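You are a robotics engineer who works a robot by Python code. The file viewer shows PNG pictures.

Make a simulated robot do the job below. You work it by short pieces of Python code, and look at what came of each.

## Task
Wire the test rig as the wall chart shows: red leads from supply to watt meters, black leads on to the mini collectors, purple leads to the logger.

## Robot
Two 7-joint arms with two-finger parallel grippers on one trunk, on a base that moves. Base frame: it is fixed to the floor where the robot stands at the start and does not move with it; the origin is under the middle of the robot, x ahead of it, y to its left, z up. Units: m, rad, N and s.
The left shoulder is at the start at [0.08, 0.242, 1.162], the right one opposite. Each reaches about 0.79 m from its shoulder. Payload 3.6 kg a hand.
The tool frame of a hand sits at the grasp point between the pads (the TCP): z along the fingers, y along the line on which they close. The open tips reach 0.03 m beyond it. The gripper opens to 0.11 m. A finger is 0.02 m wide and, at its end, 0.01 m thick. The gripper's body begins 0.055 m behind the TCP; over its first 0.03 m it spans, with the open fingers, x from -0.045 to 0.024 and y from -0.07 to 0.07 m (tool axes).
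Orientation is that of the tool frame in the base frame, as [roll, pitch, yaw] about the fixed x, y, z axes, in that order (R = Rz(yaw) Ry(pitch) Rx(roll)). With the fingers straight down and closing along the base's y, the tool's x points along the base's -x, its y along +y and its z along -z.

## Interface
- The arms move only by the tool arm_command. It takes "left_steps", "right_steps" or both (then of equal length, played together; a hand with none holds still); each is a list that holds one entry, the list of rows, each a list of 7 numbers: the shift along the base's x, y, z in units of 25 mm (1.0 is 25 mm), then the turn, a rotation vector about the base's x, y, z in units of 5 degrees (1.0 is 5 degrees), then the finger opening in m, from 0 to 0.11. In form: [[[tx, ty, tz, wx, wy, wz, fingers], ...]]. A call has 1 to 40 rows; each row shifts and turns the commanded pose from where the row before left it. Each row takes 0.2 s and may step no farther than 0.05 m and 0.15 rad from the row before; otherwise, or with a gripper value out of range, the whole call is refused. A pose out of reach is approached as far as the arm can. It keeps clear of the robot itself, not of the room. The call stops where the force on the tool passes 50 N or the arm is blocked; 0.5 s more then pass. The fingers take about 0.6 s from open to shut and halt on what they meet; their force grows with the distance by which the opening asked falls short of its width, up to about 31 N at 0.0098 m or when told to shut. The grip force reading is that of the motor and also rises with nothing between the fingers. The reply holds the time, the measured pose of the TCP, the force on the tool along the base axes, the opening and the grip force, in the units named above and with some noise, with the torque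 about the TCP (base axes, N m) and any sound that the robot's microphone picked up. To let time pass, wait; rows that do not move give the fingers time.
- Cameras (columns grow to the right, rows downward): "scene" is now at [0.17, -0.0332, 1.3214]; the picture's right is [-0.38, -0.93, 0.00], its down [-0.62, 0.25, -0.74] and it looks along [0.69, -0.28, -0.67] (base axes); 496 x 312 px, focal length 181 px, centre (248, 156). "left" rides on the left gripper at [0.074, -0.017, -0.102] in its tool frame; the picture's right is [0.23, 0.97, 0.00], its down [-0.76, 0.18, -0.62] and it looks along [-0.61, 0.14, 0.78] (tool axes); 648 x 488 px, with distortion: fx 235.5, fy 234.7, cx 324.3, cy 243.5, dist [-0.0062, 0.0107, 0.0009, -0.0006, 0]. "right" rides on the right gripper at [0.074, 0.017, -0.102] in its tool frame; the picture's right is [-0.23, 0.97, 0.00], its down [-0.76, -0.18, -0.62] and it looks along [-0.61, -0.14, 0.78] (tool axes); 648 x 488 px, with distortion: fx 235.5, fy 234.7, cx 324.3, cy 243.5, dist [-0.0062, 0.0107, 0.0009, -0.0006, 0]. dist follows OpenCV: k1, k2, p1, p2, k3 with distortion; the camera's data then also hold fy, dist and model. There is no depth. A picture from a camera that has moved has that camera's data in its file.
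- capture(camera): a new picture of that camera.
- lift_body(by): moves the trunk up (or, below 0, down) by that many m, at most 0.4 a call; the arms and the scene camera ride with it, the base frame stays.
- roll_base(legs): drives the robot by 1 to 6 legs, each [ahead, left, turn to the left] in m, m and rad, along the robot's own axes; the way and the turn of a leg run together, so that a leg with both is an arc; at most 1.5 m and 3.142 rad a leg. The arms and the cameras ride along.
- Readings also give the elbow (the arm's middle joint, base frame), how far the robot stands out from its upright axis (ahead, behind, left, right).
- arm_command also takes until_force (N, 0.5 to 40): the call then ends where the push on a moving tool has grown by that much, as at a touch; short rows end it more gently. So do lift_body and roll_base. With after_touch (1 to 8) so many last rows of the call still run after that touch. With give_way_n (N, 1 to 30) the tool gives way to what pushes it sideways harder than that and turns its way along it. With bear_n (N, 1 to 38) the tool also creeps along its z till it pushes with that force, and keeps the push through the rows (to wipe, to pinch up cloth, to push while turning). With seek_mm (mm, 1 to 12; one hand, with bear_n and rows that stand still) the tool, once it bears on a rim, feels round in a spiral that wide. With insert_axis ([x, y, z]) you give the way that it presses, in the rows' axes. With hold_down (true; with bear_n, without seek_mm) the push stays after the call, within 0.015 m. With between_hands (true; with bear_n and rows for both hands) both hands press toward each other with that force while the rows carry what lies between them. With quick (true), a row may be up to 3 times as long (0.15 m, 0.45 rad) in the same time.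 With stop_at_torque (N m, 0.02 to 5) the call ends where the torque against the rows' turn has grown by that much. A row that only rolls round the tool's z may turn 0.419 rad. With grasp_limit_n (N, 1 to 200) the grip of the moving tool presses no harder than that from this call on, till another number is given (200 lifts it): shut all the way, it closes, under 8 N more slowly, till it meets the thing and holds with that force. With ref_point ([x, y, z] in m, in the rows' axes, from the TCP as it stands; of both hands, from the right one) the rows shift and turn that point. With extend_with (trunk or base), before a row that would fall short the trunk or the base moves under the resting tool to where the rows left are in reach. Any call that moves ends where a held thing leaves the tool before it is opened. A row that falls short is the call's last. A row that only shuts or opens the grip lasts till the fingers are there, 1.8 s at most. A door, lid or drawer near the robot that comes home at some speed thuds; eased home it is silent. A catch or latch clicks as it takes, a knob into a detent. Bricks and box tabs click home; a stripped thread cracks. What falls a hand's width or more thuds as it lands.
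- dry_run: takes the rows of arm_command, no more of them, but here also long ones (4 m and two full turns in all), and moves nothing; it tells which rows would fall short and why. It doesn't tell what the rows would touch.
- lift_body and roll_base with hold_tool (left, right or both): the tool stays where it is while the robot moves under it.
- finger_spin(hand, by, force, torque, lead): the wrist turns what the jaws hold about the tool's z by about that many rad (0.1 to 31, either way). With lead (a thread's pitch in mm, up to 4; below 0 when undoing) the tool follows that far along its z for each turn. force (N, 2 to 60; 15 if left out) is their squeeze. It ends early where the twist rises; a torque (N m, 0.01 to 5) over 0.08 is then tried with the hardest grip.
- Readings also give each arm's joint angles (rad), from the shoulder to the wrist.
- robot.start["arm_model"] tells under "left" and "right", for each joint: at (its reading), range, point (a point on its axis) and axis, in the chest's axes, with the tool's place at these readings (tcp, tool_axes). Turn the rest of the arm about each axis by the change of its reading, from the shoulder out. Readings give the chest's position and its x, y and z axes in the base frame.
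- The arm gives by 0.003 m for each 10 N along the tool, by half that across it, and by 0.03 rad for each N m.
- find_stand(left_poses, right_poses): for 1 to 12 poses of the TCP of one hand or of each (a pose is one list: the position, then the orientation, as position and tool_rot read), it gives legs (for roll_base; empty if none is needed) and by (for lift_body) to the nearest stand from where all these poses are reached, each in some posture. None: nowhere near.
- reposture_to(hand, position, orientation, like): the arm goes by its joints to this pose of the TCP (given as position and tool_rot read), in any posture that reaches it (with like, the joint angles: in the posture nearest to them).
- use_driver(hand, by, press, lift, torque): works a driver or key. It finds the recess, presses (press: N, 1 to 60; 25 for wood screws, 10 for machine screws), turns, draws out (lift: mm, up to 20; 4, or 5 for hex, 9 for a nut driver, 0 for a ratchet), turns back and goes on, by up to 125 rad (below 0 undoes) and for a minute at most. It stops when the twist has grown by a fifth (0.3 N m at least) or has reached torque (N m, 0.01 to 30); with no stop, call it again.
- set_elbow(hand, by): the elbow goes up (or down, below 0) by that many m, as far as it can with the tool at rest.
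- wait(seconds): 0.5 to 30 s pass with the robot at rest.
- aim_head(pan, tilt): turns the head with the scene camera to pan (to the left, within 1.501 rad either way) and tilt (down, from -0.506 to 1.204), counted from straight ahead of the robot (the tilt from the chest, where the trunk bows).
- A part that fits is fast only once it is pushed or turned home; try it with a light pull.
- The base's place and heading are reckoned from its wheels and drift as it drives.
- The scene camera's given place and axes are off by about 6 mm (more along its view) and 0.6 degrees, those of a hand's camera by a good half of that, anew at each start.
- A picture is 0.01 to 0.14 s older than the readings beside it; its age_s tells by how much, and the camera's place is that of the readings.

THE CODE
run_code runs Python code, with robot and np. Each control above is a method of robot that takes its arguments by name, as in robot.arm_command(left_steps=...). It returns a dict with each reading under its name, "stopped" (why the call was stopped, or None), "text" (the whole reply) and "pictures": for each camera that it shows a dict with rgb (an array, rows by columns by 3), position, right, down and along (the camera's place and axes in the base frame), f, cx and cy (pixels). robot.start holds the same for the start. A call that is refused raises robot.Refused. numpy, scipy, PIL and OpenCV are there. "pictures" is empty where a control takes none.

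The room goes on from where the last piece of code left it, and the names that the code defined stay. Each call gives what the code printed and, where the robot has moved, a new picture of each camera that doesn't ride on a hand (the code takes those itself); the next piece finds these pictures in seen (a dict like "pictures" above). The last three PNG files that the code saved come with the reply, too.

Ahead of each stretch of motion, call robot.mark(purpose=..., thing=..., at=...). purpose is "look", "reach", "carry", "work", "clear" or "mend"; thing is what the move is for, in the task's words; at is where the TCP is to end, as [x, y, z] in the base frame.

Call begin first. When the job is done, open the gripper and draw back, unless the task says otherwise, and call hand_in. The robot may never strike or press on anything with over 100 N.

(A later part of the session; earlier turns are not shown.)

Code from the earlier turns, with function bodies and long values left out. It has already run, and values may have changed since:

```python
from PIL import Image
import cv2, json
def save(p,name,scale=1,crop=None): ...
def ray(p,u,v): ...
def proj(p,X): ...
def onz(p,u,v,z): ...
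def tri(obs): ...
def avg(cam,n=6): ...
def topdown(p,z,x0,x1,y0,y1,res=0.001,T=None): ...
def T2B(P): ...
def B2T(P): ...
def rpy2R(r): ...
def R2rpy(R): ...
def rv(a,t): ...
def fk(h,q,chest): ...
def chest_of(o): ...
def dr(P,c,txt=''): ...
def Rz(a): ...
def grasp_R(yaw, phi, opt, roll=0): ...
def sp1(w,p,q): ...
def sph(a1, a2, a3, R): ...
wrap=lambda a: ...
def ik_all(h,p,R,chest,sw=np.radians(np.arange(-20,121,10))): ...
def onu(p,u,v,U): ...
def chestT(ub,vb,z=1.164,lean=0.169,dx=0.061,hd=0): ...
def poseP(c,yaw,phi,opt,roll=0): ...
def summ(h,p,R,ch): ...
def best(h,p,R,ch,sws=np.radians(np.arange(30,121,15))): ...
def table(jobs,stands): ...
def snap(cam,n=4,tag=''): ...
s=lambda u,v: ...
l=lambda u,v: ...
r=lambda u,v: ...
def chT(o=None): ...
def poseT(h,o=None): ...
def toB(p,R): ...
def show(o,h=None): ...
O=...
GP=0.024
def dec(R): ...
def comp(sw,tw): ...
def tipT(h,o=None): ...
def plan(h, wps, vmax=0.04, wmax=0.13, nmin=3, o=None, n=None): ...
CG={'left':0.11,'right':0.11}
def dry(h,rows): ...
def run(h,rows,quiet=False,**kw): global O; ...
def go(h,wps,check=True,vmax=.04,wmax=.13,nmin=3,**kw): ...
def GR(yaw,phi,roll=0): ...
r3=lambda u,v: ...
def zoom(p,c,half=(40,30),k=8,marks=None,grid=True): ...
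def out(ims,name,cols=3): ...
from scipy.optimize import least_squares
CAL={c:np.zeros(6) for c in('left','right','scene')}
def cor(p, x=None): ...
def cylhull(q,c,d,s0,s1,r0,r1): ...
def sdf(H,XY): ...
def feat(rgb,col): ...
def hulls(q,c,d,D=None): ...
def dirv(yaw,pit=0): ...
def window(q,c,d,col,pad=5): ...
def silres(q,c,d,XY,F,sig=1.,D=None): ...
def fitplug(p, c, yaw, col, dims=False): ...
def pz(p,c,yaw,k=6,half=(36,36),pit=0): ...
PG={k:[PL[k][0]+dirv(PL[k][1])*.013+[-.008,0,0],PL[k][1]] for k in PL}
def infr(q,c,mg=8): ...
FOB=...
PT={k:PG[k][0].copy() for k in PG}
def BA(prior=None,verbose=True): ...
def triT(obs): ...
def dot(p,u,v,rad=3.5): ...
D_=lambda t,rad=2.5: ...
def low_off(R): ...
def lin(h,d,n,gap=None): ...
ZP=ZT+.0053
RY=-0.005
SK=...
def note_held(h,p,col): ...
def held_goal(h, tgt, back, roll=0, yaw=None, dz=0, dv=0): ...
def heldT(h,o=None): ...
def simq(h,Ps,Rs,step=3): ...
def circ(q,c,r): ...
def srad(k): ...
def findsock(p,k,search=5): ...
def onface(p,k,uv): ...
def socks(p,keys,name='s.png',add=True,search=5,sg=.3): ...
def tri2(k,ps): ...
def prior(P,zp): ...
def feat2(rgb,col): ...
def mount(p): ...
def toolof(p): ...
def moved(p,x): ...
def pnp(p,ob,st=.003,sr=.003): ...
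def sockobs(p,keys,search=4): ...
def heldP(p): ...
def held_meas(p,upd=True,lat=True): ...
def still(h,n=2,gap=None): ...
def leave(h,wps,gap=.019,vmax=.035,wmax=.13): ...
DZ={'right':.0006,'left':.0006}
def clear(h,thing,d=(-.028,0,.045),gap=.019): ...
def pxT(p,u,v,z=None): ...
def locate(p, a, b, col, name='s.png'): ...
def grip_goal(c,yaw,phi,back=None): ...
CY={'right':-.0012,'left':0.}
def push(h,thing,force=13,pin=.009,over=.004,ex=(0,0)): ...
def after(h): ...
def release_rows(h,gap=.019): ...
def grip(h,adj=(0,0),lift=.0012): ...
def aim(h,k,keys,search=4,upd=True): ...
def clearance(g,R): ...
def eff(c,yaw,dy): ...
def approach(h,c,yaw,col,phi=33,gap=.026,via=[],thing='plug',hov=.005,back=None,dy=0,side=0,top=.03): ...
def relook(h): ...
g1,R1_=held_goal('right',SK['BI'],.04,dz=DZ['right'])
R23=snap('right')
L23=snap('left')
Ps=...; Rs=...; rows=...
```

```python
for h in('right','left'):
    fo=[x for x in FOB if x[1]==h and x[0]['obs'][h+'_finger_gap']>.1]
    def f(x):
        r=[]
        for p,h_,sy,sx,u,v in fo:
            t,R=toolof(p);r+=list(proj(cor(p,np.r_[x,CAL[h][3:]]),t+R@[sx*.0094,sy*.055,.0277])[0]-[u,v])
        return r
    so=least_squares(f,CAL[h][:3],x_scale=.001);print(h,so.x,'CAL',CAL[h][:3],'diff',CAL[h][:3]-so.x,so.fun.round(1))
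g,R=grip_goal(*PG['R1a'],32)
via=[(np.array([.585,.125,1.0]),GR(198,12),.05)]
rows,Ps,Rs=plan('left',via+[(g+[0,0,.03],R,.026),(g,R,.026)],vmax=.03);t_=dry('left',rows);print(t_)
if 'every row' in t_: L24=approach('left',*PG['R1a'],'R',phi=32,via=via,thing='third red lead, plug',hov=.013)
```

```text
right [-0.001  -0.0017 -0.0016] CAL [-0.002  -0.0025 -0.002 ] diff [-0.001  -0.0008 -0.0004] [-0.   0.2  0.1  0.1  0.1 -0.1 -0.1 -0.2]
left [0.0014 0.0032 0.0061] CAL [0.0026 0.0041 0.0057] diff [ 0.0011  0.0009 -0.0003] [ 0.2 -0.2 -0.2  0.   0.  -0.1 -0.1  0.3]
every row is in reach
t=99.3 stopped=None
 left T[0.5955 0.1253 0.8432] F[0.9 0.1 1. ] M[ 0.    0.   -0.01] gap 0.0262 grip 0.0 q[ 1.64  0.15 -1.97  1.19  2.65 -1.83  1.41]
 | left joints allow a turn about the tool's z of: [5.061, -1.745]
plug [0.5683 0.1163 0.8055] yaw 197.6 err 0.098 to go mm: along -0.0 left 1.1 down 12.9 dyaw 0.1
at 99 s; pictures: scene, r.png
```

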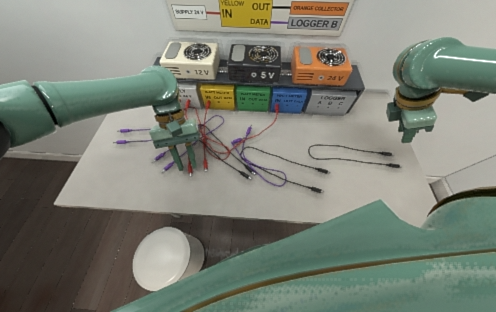

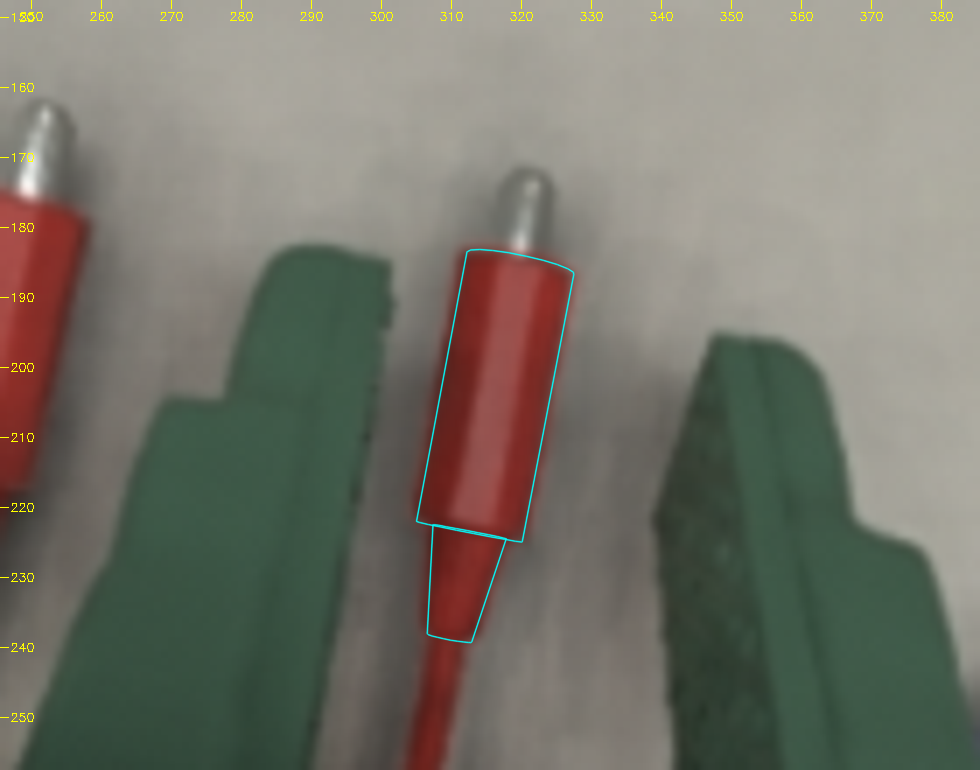

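```python
CY['left']=.0008
L25=grip('left',adj=(.0006,0))
out([held_meas(L25,upd=False),zoom(L25,(325,205),(52,52),4)],'l.png')
g0,R0_=tipT('left');g1,R1_=held_goal('left',SK['S5'],.042,dz=DZ['left'])
wps=[(g0+[.002,.006,.04],R0_,None),(np.array([.655,.225,.89]),GR(100,20),None),(g1,R1_,None)]
rows,Ps,Rs=plan('left',wps,vmax=.03,wmax=.14);print(len(rows),dry('left',rows+lin('left',[.045,0,0],1)));print([min(clearance(p_+GP*r_[:,2],r_)) for p_,r_ in zip(Ps,Rs)])
```

```text
t=102.5 stopped=None
 left T[0.596  0.1237 0.8318] F[ 0.6 -0.1 -0.2] M[ 0.02 -0.02  0.  ] gap 0.0098 grip 30.7 q[ 1.61  0.13 -1.97  1.16  2.63 -1.82  1.4 ]
 | left joints allow a turn about the tool's z of: [5.061, -1.745] | a touch in row 10; it went on from row 13
tips over table (camera) 0.0001
in hand: along,lateral change mm [0.74 0.08] c [0.01   0.0008 0.0368] px [325.1 182.1]
in hand: along,lateral change mm [0.   0.08] c [0.01   0.0009 0.0368] px [325.2 182.2]
29 every row is in reach
[0.0543, 0.0624, 0.0839, 0.107, 0.1174, 0.1248, 0.1308, 0.1269, 0.1217, 0.1178, 0.1151, 0.1137, 0.1121, 0.1109, 0.1105, 0.1109, 0.112, 0.1135, 0.1078, 0.1028, 0.0988, 0.0959, 0.0848, 0.0752, 0.0681, 0.0624, 0.0579, 0.0548, 0.0535, 0.0532]
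at 103 s; pictures: scene, l.png
```

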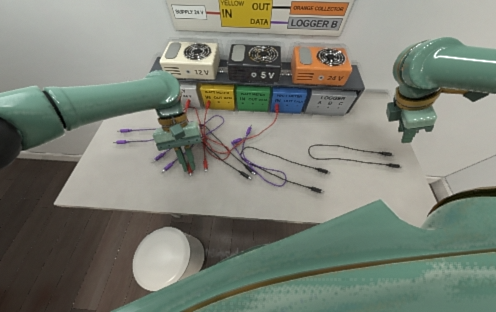

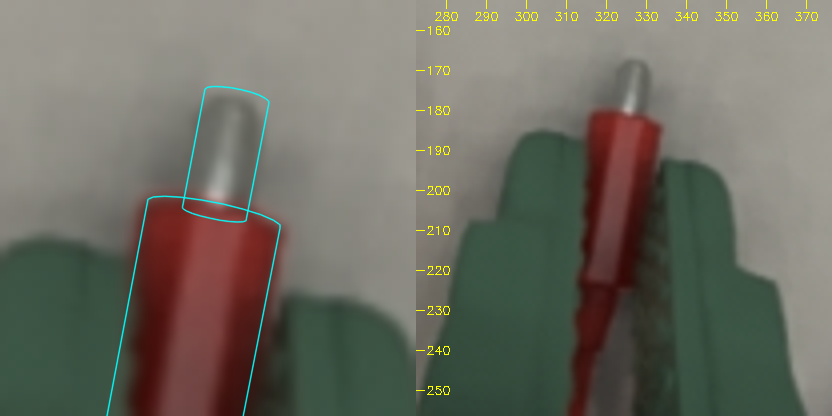

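```python
_sockobs=sockobs
def sockobs(p,keys,search=4):
    ob,ims=_sockobs(p,' '.join(k for k in keys.split() if k[0]!='*'),search)
    for k in keys.split():
        if k[0]!='*': continue
        k=k[1:];col='R' if k[0]=='S' or k[1:]=='I' else 'K' if k[0]=='C' or k[1:]=='O' else 'P'
        if not(infr(cor(p),SK[k],14) and infr(cor(p),SK[k]-[.04,0,0],14)): continue
        f=fitplug(p,SK[k],RY,col);ok=f[2]<.16 and np.linalg.norm(f[0]-SK[k])<.006 and abs(f[1])<.1
        SK[k+'m']=SK[k]-dirv(RY)*.013;uv=proj(cor(p),f[0]-dirv(f[1])*.013)[0]
        if ok: ob[k+'m']=uv
        im=zoom(p,uv,(35,25),2,hulls(cor(p),f[0],dirv(f[1]))[:1],False);cv2.putText(im,k+('' if ok else ' BAD'),(3,12),0,.45,(255,255,255));ims.append(im)
    return ob,ims
robot.mark(purpose='carry',thing='red lead to supply 5 V',at=T2B(g1-GP*R1_[:,2]).tolist())
run('left',rows)
L26=aim('left','S5','S5 *S12 *S24 *YI YO YD GI')
```

```text
t=108.9 stopped=None
 left T[0.7539 0.239  0.8641] F[0.4 0.2 0.4] M[ 0.05 -0.02 -0.02] gap 0.0098 grip 30.4 q[ 1.31  0.44 -1.34  1.4   1.23 -1.24 -2.22]
 | left joints allow a turn about the tool's z of: [0.873, -5.934]
in hand: along,lateral change mm [-0.25  0.16] c [0.0098 0.0008 0.0366] px [325.  182.6]
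pnp shift mm [ 1.   3.6 -1.6] rot [-0.0023 -0.001  -0.0008] res px [ 0.1 -0.   0.3  0.   0.  -0.1  0.   0.1 -0.1 -0.2 -1.3  0.3]
['S5', 'YO', 'YD', 'S12m', 'S24m', 'YIm'] plug - socket mm [-42.2   3.6  -1.6] dir [ 1.     -0.0087 -0.0017] (raw [-43.3   0.4  -0.1] )
at 109 s; pictures: scene, r.png
```

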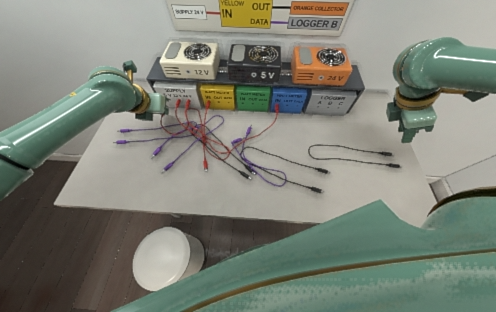

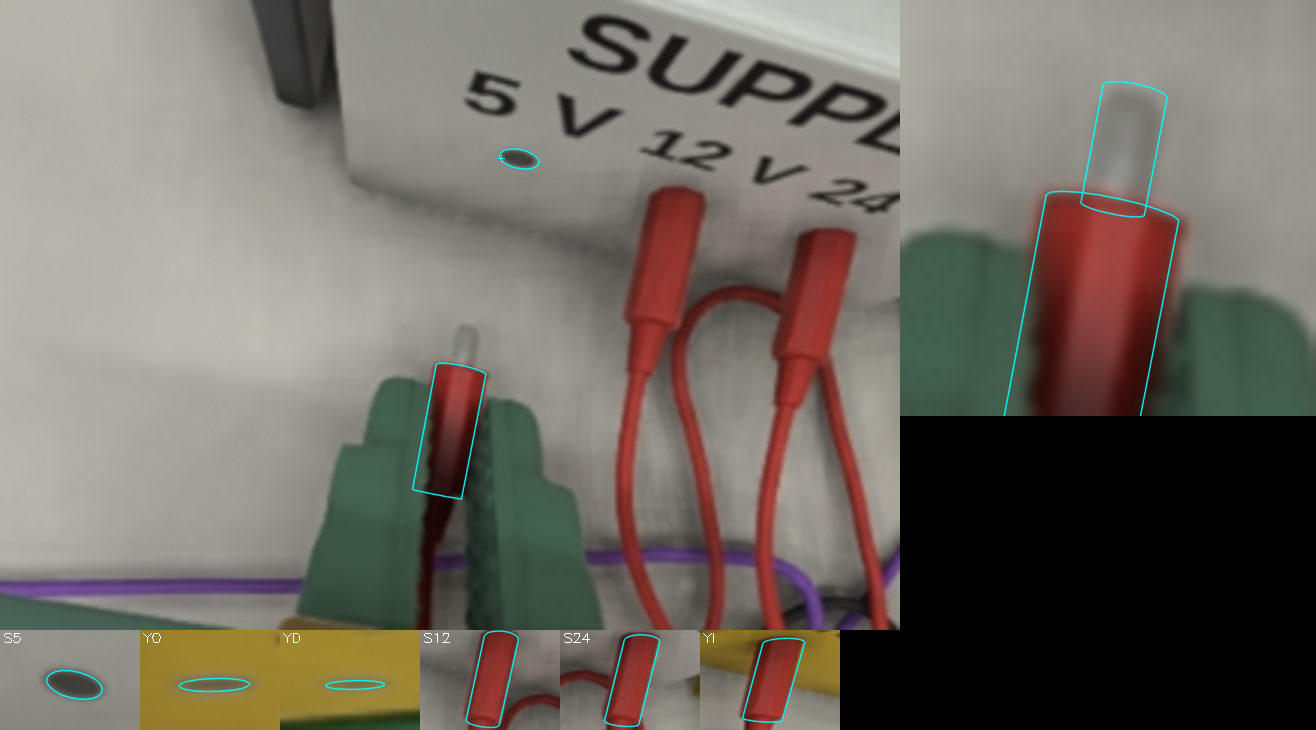

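```python
push('left','red plug into supply 5 V',force=14,over=.006,ex=(-.0003,0));
```

```text
t=113.9 stopped=stopped in row 19 (left hand): the force on the tool changed by as much as was asked; the commanded pose now lies on the row's line, as far along as the tool got
 left T[0.7972 0.2355 0.866 ] F[-5.9  1.8 -0.3] M[0.07 0.09 0.05] gap 0.0097 grip 31.1 q[ 1.35  0.29 -1.32  1.13  1.27 -1.2  -2.35]
 | left joints allow a turn about the tool's z of: [0.698, -6.109] | heard: snap | stopped in row 19 (left hand): the force on the tool changed by as much as was asked; the commanded pose now lies on the row's line, as far along as the tool got
in hand: along,lateral change mm [0.01 0.19] c [0.0098 0.001  0.0366] px [325.3 182.6]
plug - socket now mm [1.  0.7 1.2] dir [ 0.9999 -0.0058 -0.0113]
at 114 s; pictures: scene, l.png
```

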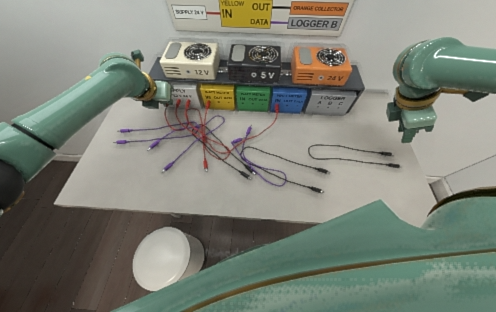

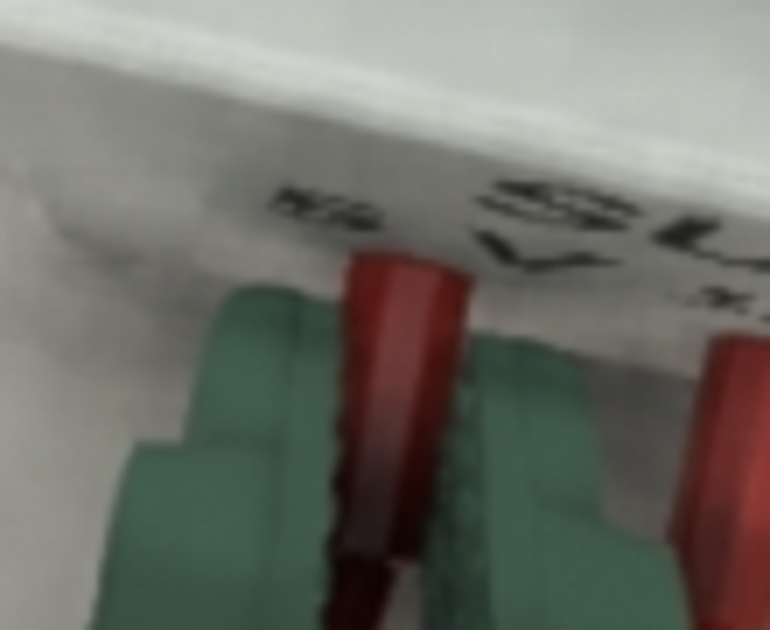

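```python
clear('left','red plug in supply 5 V',gap=.018)
S27=snap('scene');f=fitplug(S27,*PG['R1b'],'R');print(f[0],np.degrees(f[1]))
Image.fromarray(topdown(cor(S27),.803,0.48,0.86,-0.42,0.42,0.00065)).save('s.png')
c,yaw=np.r_[f[0][:2],ZP],f[1];g,R=grip_goal(c,yaw,32)
via=[(np.array([.68,.17,.915]),GR(95,15),.026,1)]
rows,Ps,Rs=plan('left',via+[(g+[0,0,.03],R,.026),(g,R,.026)],vmax=.03);t_=dry('left',rows);print(len(rows),t_)
```

```text
t=116.1 stopped=None
 left T[0.7698 0.2347 0.9111] F[ 0.5 -0.4  0.2] M[ 0.02 -0.02 -0.05] gap 0.0178 grip 0.0 q[ 1.39  0.41 -1.31  1.38  1.33 -1.34 -2.21]
 | left joints allow a turn about the tool's z of: [0.698, -5.934]
[0.5877 0.0747 0.8055] 194.49662281835293
30 every row is in reach
at 116 s; pictures: scene, s.png
```

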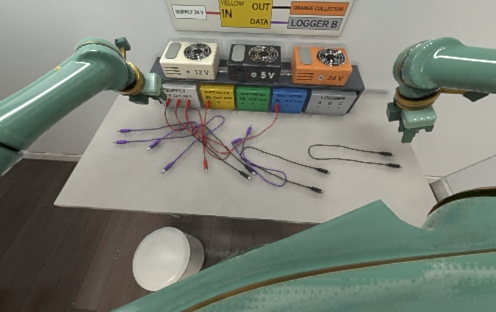

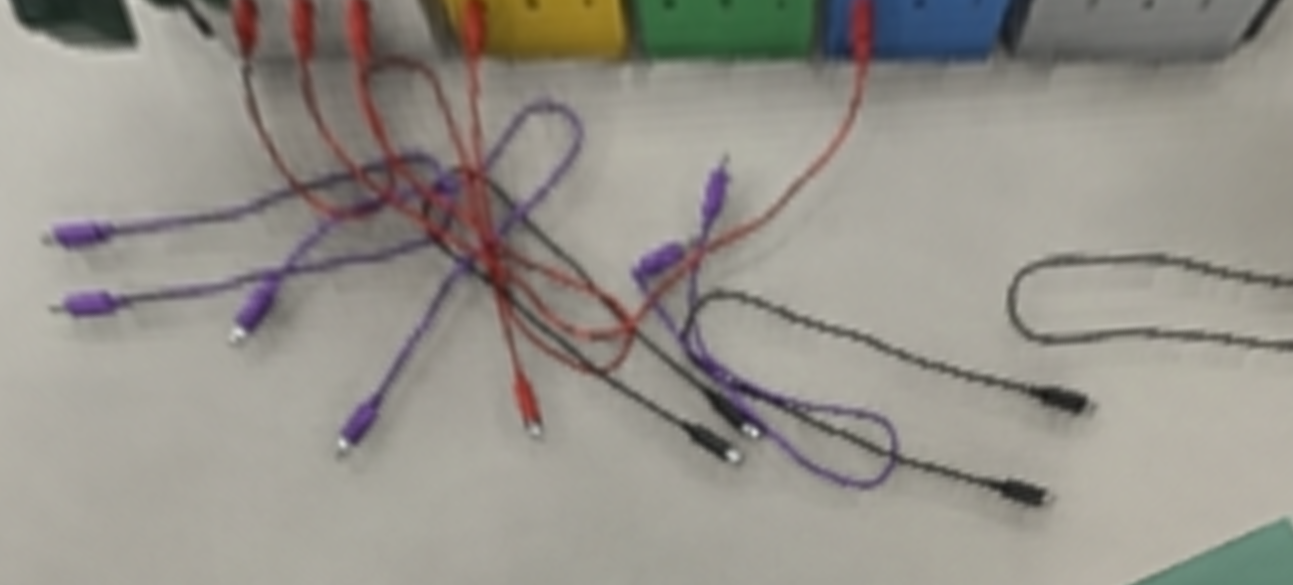

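```python
L28=approach('left',c,yaw,'R',phi=32,via=via,thing='third red lead, other plug')
```

```text
t=122.5 stopped=None
 left T[0.6146 0.0813 0.8364] F[-1.2 -1.4  0.8] M[0.02 0.03 0.03] gap 0.025 grip 0.2 q[ 1.54 -0.01 -1.85  1.    2.62 -1.97  1.45]
 | left joints allow a turn about the tool's z of: [5.061, -1.745]
plug [0.5858 0.0741 0.8055] yaw 195.0 err 0.082 to go mm: along 2.4 left 0.1 down 6.3 dyaw 1.0
at 123 s; pictures: scene, r.png
```

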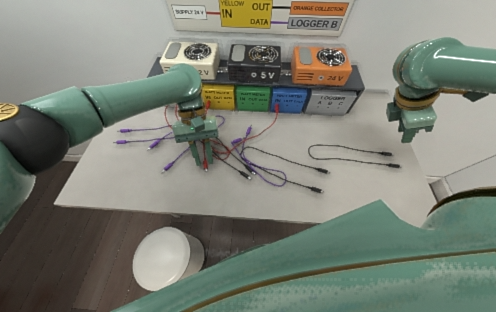

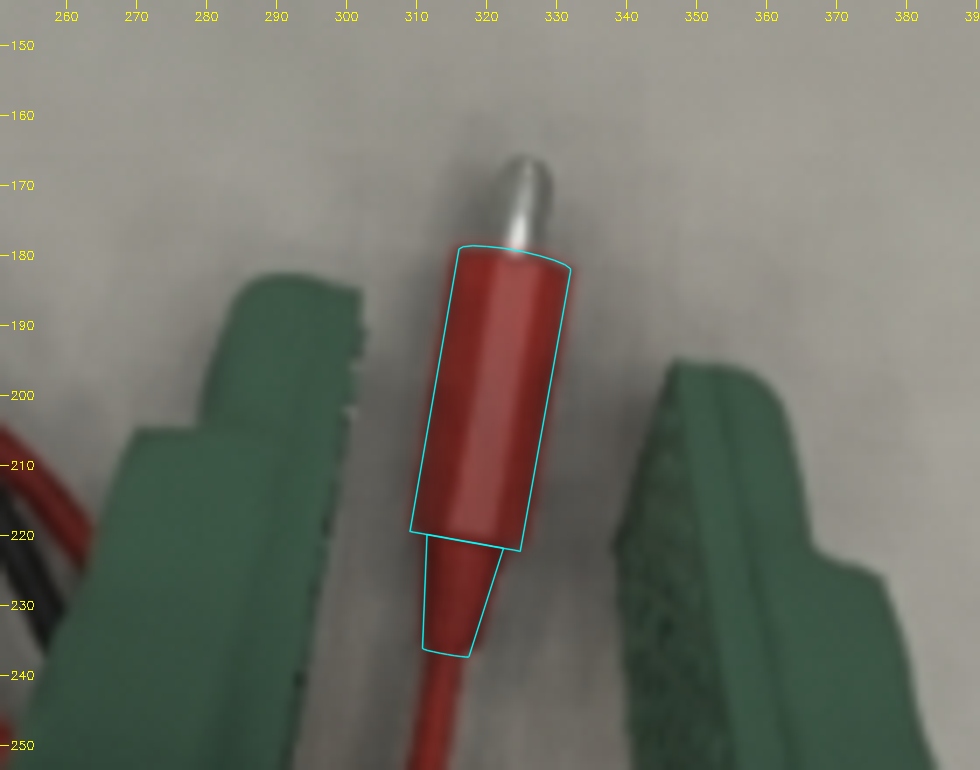

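```python
L29=grip('left',adj=(.0004,0))
g0,R0_=tipT('left');g1,R1_=held_goal('left',SK['GI'],.042,roll=-10,dz=DZ['left'])
wps=[(g0+[-.03,-.005,.04],GR(185,30),None),(np.array([.645,.03,.885]),GR(95,15),None),(g1,R1_,None)]
rows,Ps,Rs=plan('left',wps,vmax=.03,wmax=.14);print(len(rows),dry('left',rows+lin('left',[.048,0,0],1)));simq('left',Ps,Rs,5)
```

```text
t=125.0 stopped=None
 left T[0.6127 0.0793 0.8315] F[-0.8  1.  -0.7] M[-0.02  0.   -0.01] gap 0.01 grip 31.3 q[ 1.53 -0.02 -1.86  1.    2.61 -1.96  1.45]
 | left joints allow a turn about the tool's z of: [5.061, -1.745] | a touch in row 7; it went on from row 11
tips over table (camera) 0.0015
in hand: along,lateral change mm [0.71 0.26] c [0.0099 0.0008 0.0368] px [325.1 182.2]
28 every row is in reach
0 [0.613 0.079 0.832] sw 50-110 [ 1.3  -0.   -1.41  0.99  2.41 -2.34  1.73] 0.4
5 [0.587 0.062 0.887] sw 70-130 [ 1.47  0.05 -1.54  1.35  2.49 -2.34  1.58] 0.37
10 [0.615 0.041 0.904] sw 70-130 [ 1.51 -0.05 -1.54  1.37  2.32 -2.37  1.03] 0.35
15 [0.649 0.022 0.908] sw 60-130 [ 1.52 -0.11 -1.54  1.37  2.04 -2.27  0.32] 0.29
20 [0.688 0.005 0.9  ] sw 30-130 [ 1.5  -0.1  -1.56  1.39  1.69 -1.96 -0.5 ] 0.3
25 [ 0.735 -0.008  0.876] sw 30-130 [ 1.45 -0.04 -1.59  1.38  1.31 -1.45 -1.35] 0.36
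28 [ 0.754 -0.012  0.863] sw 30-130 [ 1.41 -0.02 -1.61  1.34  1.17 -1.22 -1.65] 0.39
at 125 s; pictures: scene, l.png
```

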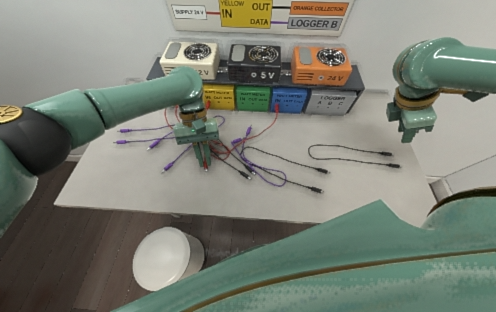

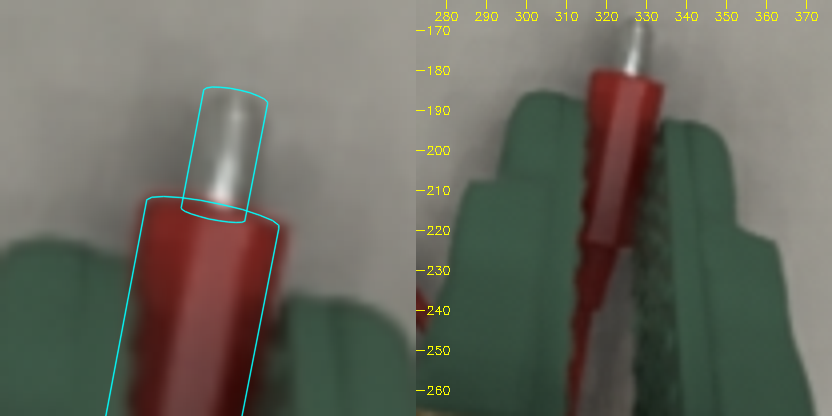

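```python
robot.mark(purpose='carry',thing='red lead to green watt meter IN',at=T2B(g1-GP*R1_[:,2]).tolist())
run('left',rows)
L30=aim('left','GI','*YI YO YD GI GO GD *BI BO')
```

```text
t=131.4 stopped=None
 left T[ 0.753  -0.0119  0.8639] F[ 0.1  0.5 -0.4] M[ 0.01 -0.02 -0.01] gap 0.01 grip 30.9 q[ 1.25 -0.03 -1.39  1.35  1.08 -1.38 -1.74]
 | left joints allow a turn about the tool's z of: [1.396, -2.967]
in hand: along,lateral change mm [-0.28  0.09] c [0.0097 0.0008 0.0366] px [325.  182.7]
pnp shift mm [ 0.5  2.4 -2.6] rot [-0.0011 -0.0012 -0.001 ] res px [-0.9 -0.8 -0.  -0.4 -0.1 -0.   0.2  0.1  0.3  0.2 -0.2  0.   0.3  0.7]
['YO', 'YD', 'GI', 'GO', 'GD', 'BO', 'YIm'] plug - socket mm [-41.1   3.1  -1.8] dir [ 1.     -0.0045 -0.001 ] (raw [-41.7   0.9   0.7] )
at 131 s; pictures: scene, r.png
```

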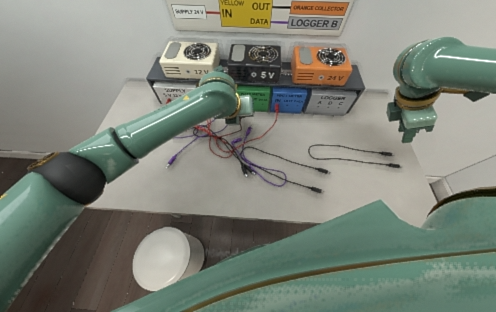

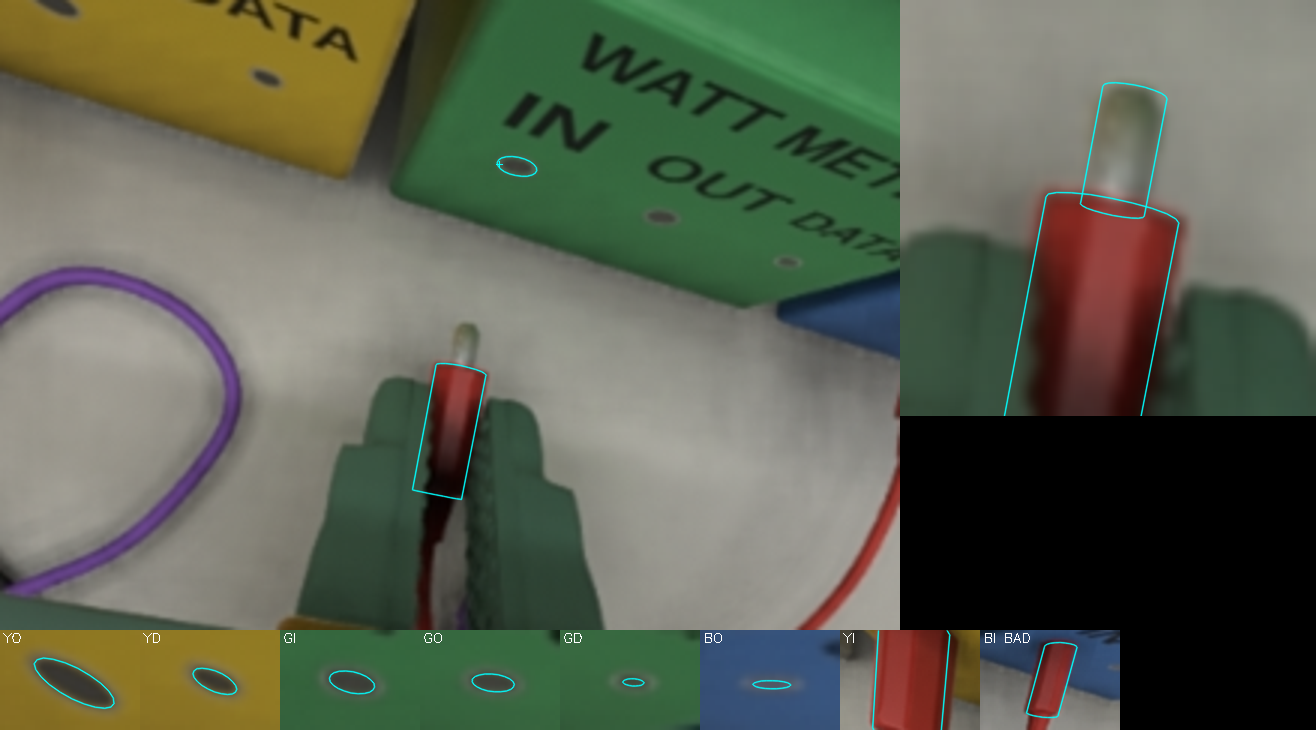

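```python
push('left','red plug into green watt meter IN',force=14,over=.006,ex=(0,0));
```

```text
t=135.8 stopped=stopped in row 19 (left hand): the force on the tool changed by as much as was asked; the commanded pose now lies on the row's line, as far along as the tool got
 left T[ 0.7942 -0.0155  0.8655] F[-6.   2.3 -1.6] M[ 0.05  0.14 -0.01] gap 0.01 grip 31.2 q[ 1.29 -0.15 -1.35  1.06  1.12 -1.28 -1.92]
 | left joints allow a turn about the tool's z of: [1.222, -3.491] | heard: snap | stopped in row 19 (left hand): the force on the tool changed by as much as was asked; the commanded pose now lies on the row's line, as far along as the tool got
in hand: along,lateral change mm [-0.12  0.2 ] c [0.0096 0.001  0.0366] px [325.3 182.9]
plug - socket now mm [ 0.2 -0.6 -0.2] dir [ 0.9998 -0.0058 -0.0171]
at 136 s; pictures: scene, l.png
```

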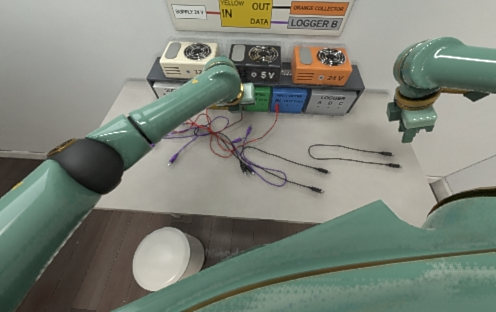

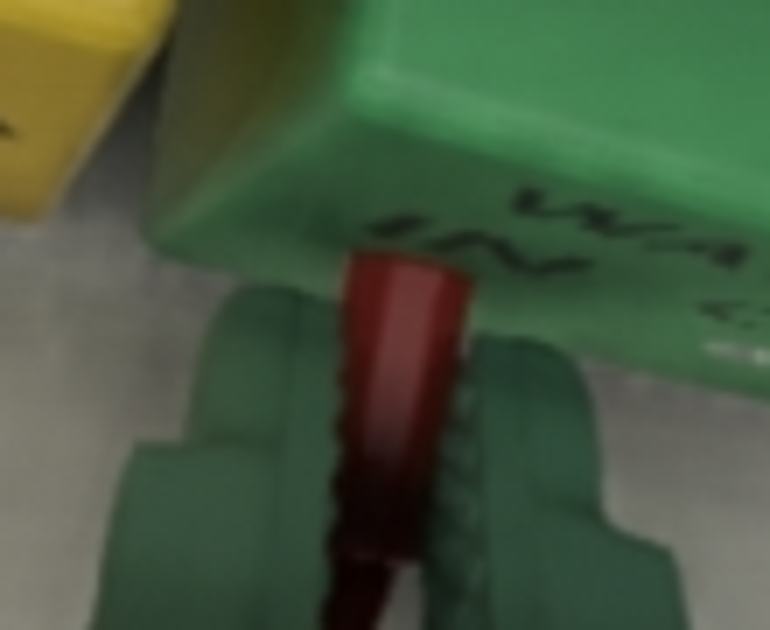

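```python
g,R=tipT('left');CG['left']=.019
rows,Ps,Rs=plan('left',[(g+[-.025,.005,.045],R,.019),(np.array([.71,.14,.95]),GR(30,20),.026),(np.array([.67,.30,.98]),GR(95,20),.026)],.04,.14)
print(dry('left',rows))
robot.mark(purpose='clear',thing='red plug in green watt meter IN',at=T2B(Ps[-1]).tolist())
run('left',release_rows('left')+rows)
L31=snap('left');S31=snap('scene',8);R31=snap('right')
save(L31,'l.png',2);save(S31,'r.png',6,(110,75,340,205))
Image.fromarray(topdown(cor(S31),.803,0.48,0.86,-0.42,0.42,0.00065)).save('s.png')
```

```text
every row is in reach
t=140.9 stopped=None
 left T[0.6724 0.2924 1.0039] F[-0.6  0.6  0.1] M[-0.02  0.03  0.  ] gap 0.0262 grip 0.0 q[ 1.82  0.4  -1.63  1.39  2.14 -2.21 -0.16]
 | left joints allow a turn about the tool's z of: [3.142, -3.665]
at 141 s; pictures: scene, l.png, r.png, s.png
```

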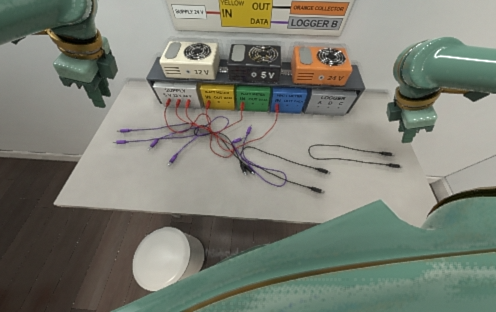

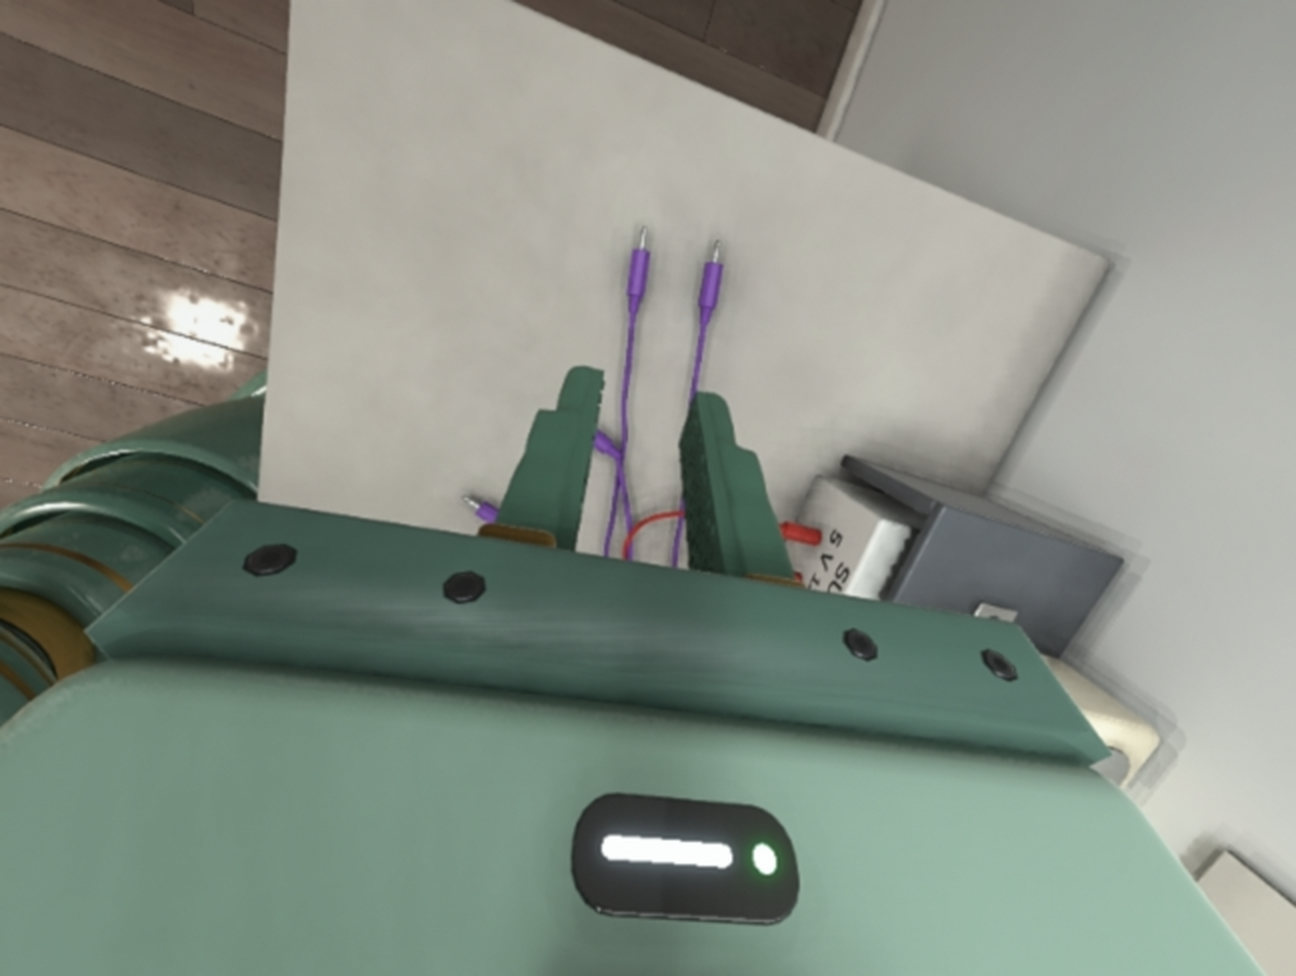

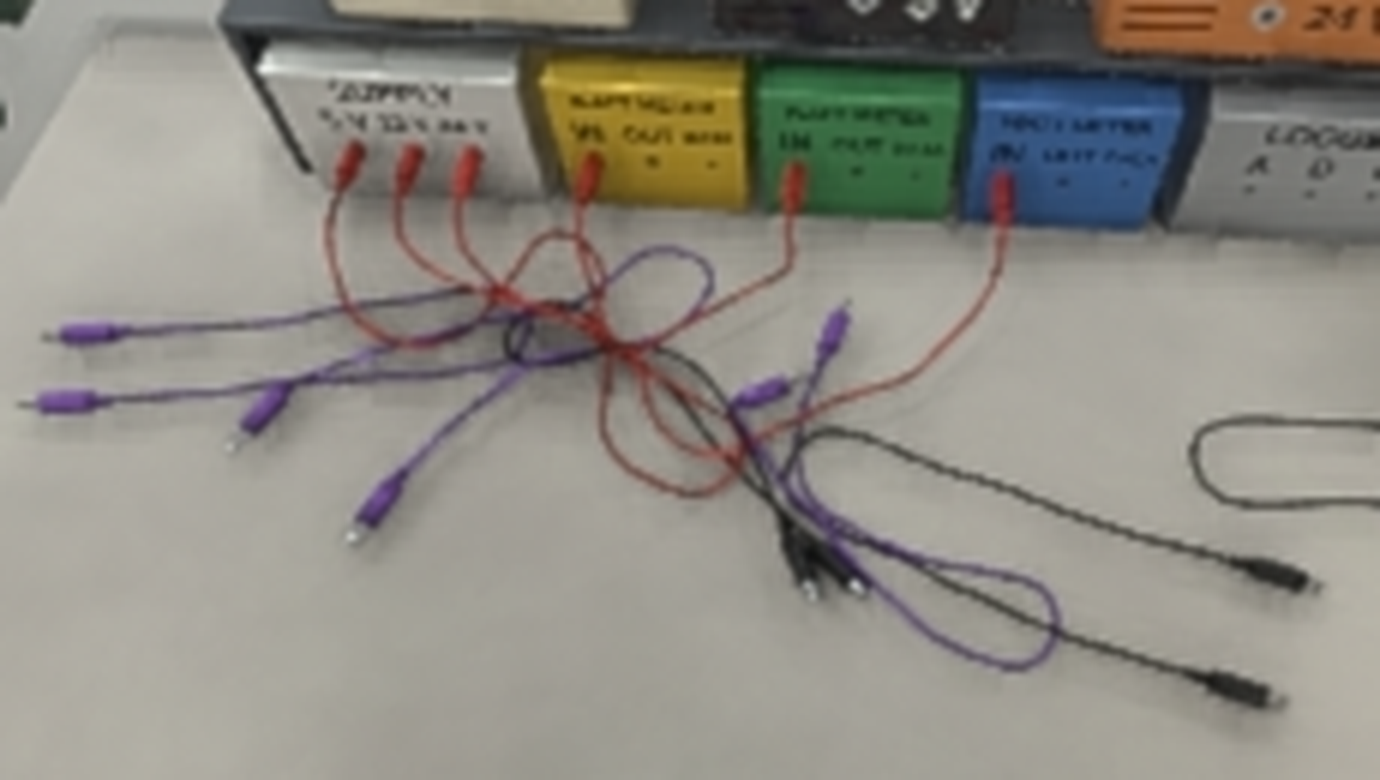

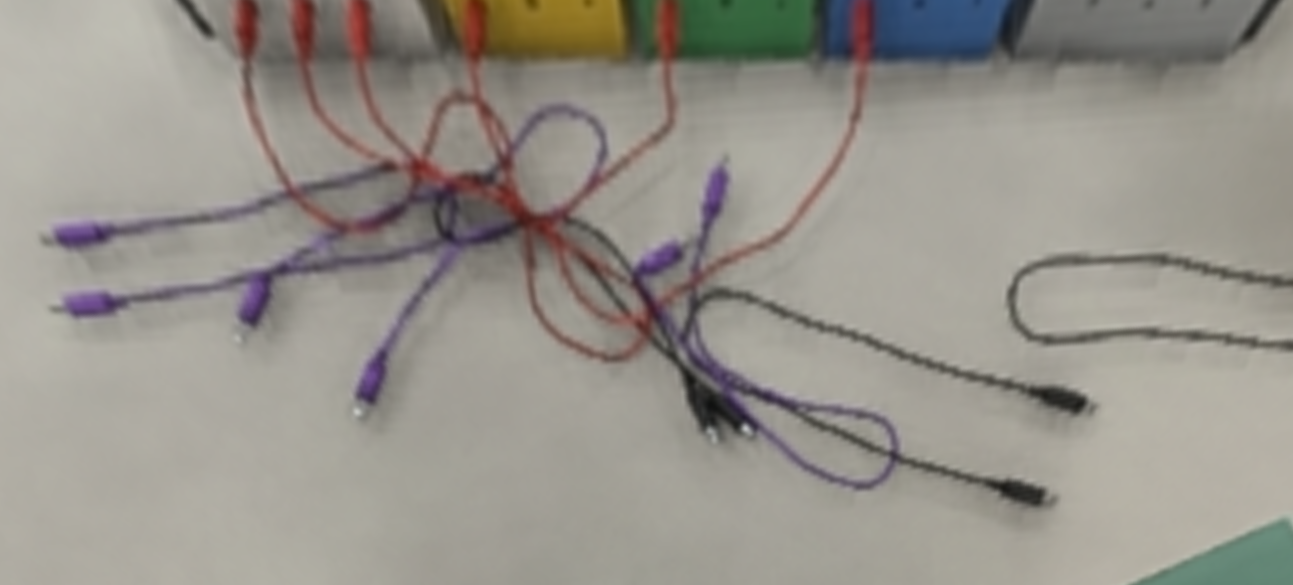

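```python
_feat=feat
def feat(rgb,col):
    if col!='K': return _feat(rgb,col)
    I=rgb.astype(float).mean(-1);lo,hi=np.percentile(I,8),np.percentile(I,92)
    return np.clip((lo+.72*(hi-lo)-I)/(.42*(hi-lo)+1),0,1)
def feat2(rgb,col):
    r_,g,b=rgb.astype(float).T
    if col=='R': return np.clip((r_-g)/(r_+g+20)/.35,0,1).T
    if col=='P': return np.clip((b-g)/(b+g+20)/.28,0,1).T
    return feat(rgb,'K')
c,yaw=locate(R31,(331,184),(335,211),'K')
R32=approach('right',c,yaw,'K',thing='black lead, plug')
```

```text
plug [ 0.6695 -0.4902  0.8055] yaw -96.8 err 0.147
t=142.1 stopped=None
 right T[ 0.6725 -0.4635  0.8354] F[ 0.6  0.4 -0.7] M[-0.01 -0.02 -0.03] gap 0.0256 grip 0.2 q[ 1.25  1.52 -1.66  2.08  1.69 -1.99  0.3 ]
 | right joints allow a turn about the tool's z of: [2.618, -3.316]
plug [ 0.6702 -0.4897  0.8055] yaw -96.6 err 0.183 to go mm: along -1.4 left 0.1 down 5.9 dyaw 0.3
at 142 s; pictures: scene, s.png, r.png
```

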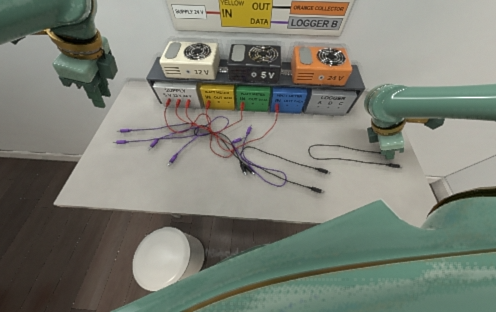

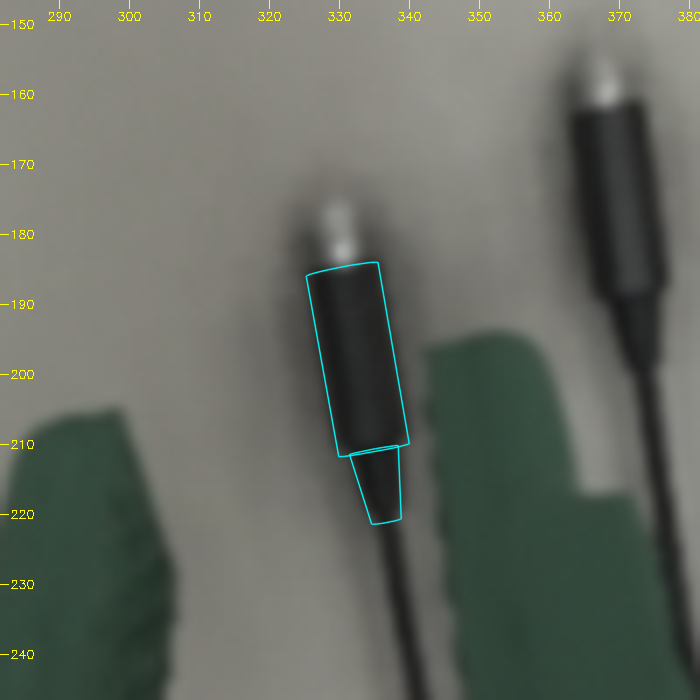

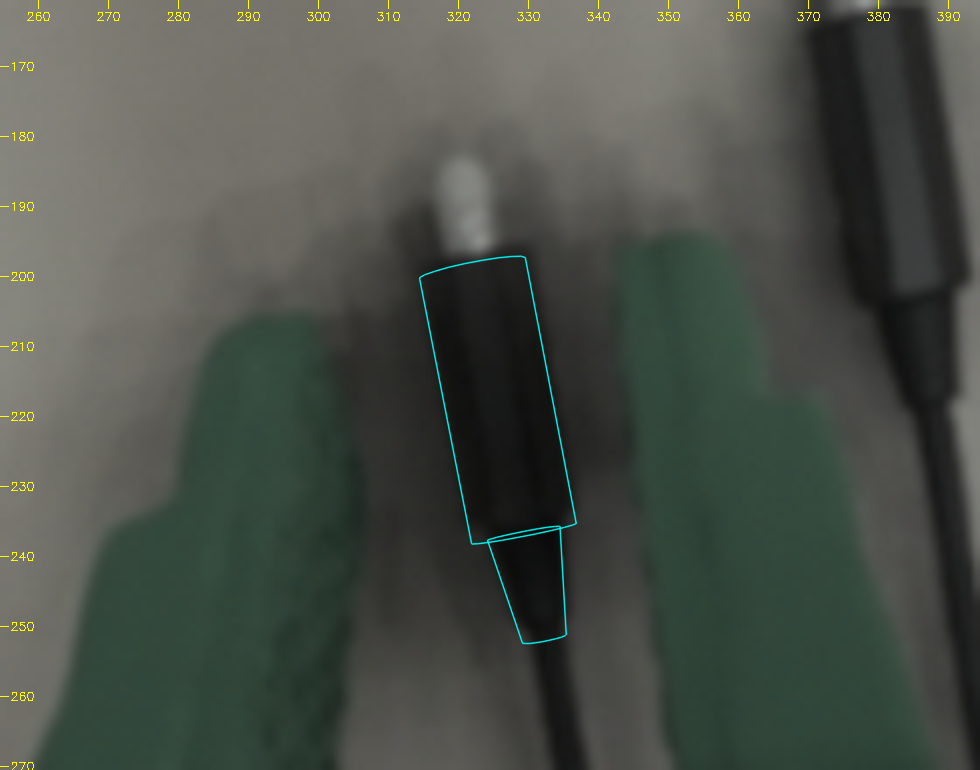

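```python
R33=grip('right',adj=(.0013,0))
g0,R0_=tipT('right');g1,R1_=held_goal('right',SK['BO'],.04,dz=DZ['right'])
wps=[(g0+[.004,.008,.04],R0_,None),(np.array([.735,-.31,.875]),GR(-45,25),None),(g1,R1_,None)]
rows,Ps,Rs=plan('right',wps,vmax=.035,wmax=.14);t_=dry('right',rows+lin('right',[.048,0,0],1));print(len(rows),t_);print(min(min(clearance(p_+GP*r_[:,2],r_)) for p_,r_ in zip(Ps,Rs)))
if 'every row' in t_ and .008<O['right_finger_gap']<.012:
    robot.mark(purpose='carry',thing='black lead to blue watt meter OUT',at=T2B(g1-GP*R1_[:,2]).tolist())
    run('right',rows)
    R34=aim('right','BO','GO GD *BI BO BD LA LB')
```

```text
t=144.8 stopped=None
 right T[ 0.6736 -0.4603  0.8314] F[ 0.1  0.3 -0.6] M[ 0.    0.02 -0.01] gap 0.01 grip 31.0 q[ 1.24  1.52 -1.66  2.07  1.67 -1.97  0.3 ]
 | right joints allow a turn about the tool's z of: [2.618, -3.316] | a touch in row 8; it went on from row 11
tips over table (camera) 0.0002
in hand: along,lateral change mm [ 1.33 -4.61] c [ 0.0103 -0.001   0.0372] px [320.4 194. ]
16 every row is in reach
0.053
t=148.4 stopped=None
 right T[ 0.7532 -0.1701  0.865 ] F[ 0.9 -0.1  0. ] M[ 0.02 -0.01  0.  ] gap 0.01 grip 31.3 q[ 1.24  1.01 -1.49  2.18  1.13 -1.77 -0.92]
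 | right joints allow a turn about the tool's z of: [5.236, -2.094]
in hand: along,lateral change mm [-0.19 -0.07] c [ 0.0102 -0.001   0.0371] px [320.5 194.3]
pnp shift mm [ 0.4 -0.1 -2. ] rot [-0.0023 -0.0003 -0.0002] res px [-0.   0.1  0.1 -0.2 -0.4 -0.1 -0.7  0.1  0.4 -0.1 -0.1  0.   1.2  0.1]
['GO', 'GD', 'BO', 'BD', 'LA', 'LB', 'BIm'] plug - socket mm [-41.5   0.   -0.9] dir [ 1.      0.0017 -0.0021] (raw [-41.9   0.4   1.2] )
at 148 s; pictures: scene, l.png, r.png
```

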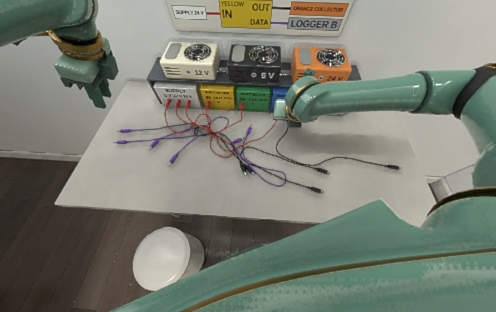

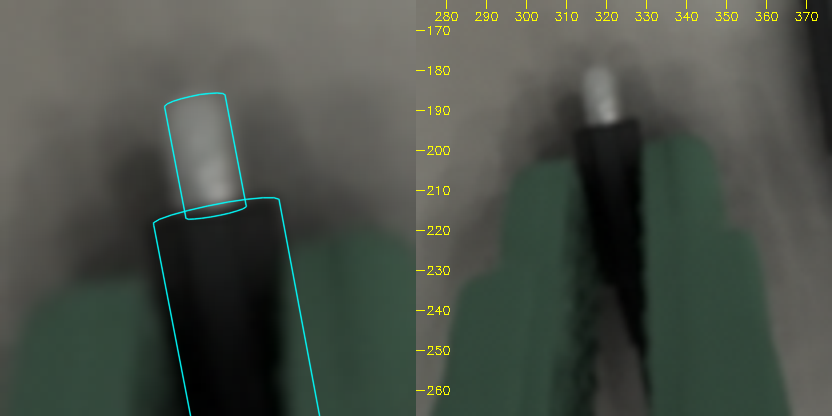

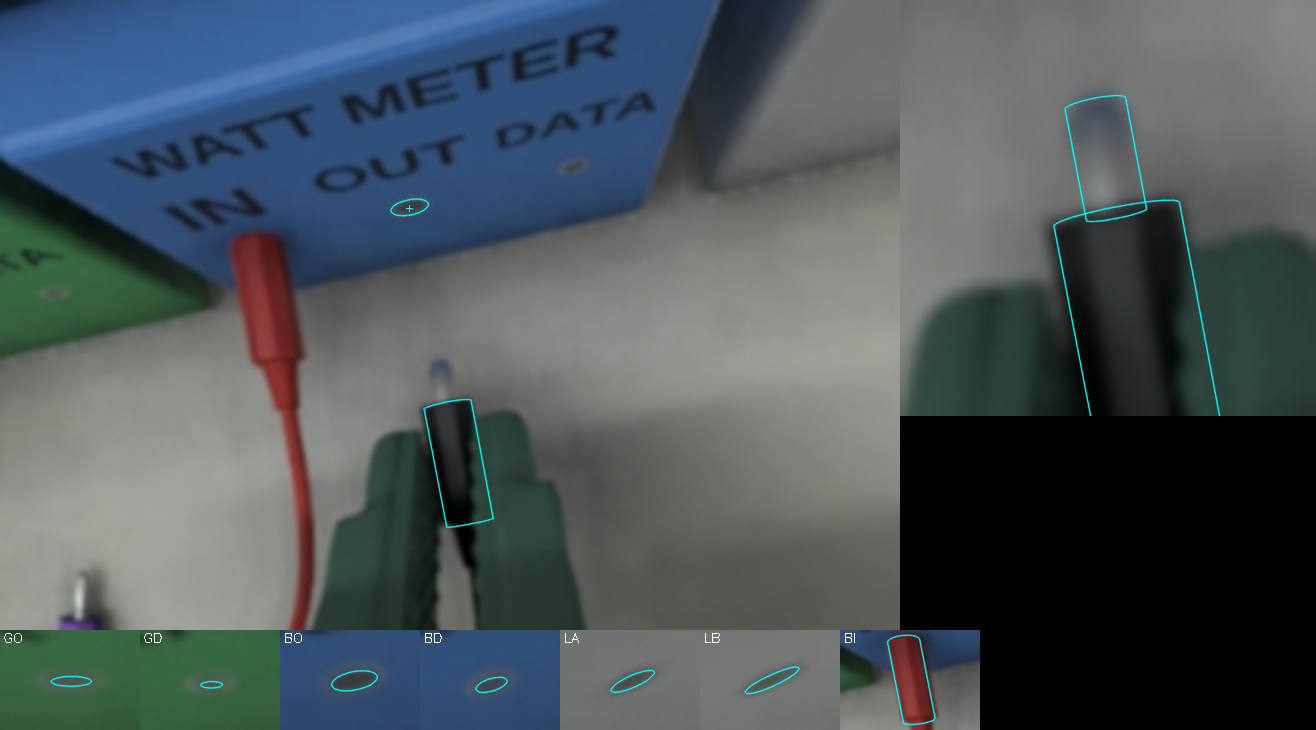

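```python
push('right','black plug into blue watt meter OUT',force=14,over=.006,ex=(-.0005,0));
```

```text
t=153.1 stopped=stopped in row 19 (right hand): the force on the tool changed by as much as was asked; the commanded pose now lies on the row's line, as far along as the tool got
 right T[ 0.7946 -0.1703  0.8657] F[-5.8 -2.6  0.8] M[-0.01  0.07 -0.1 ] gap 0.01 grip 31.1 q[ 1.26  0.99 -1.46  2.03  1.15 -1.67 -1.08]
 | right joints allow a turn about the tool's z of: [5.236, -1.92] | heard: snap | stopped in row 19 (right hand): the force on the tool changed by as much as was asked; the commanded pose now lies on the row's line, as far along as the tool got
in hand: along,lateral change mm [ 1.07 -0.46] c [ 0.0111 -0.0015  0.0377] px [319.5 192.8]
plug - socket now mm [-0.5 -0.4  0.3] dir [ 1.     -0.0012 -0.0071]
at 153 s; pictures: scene, l.png
```

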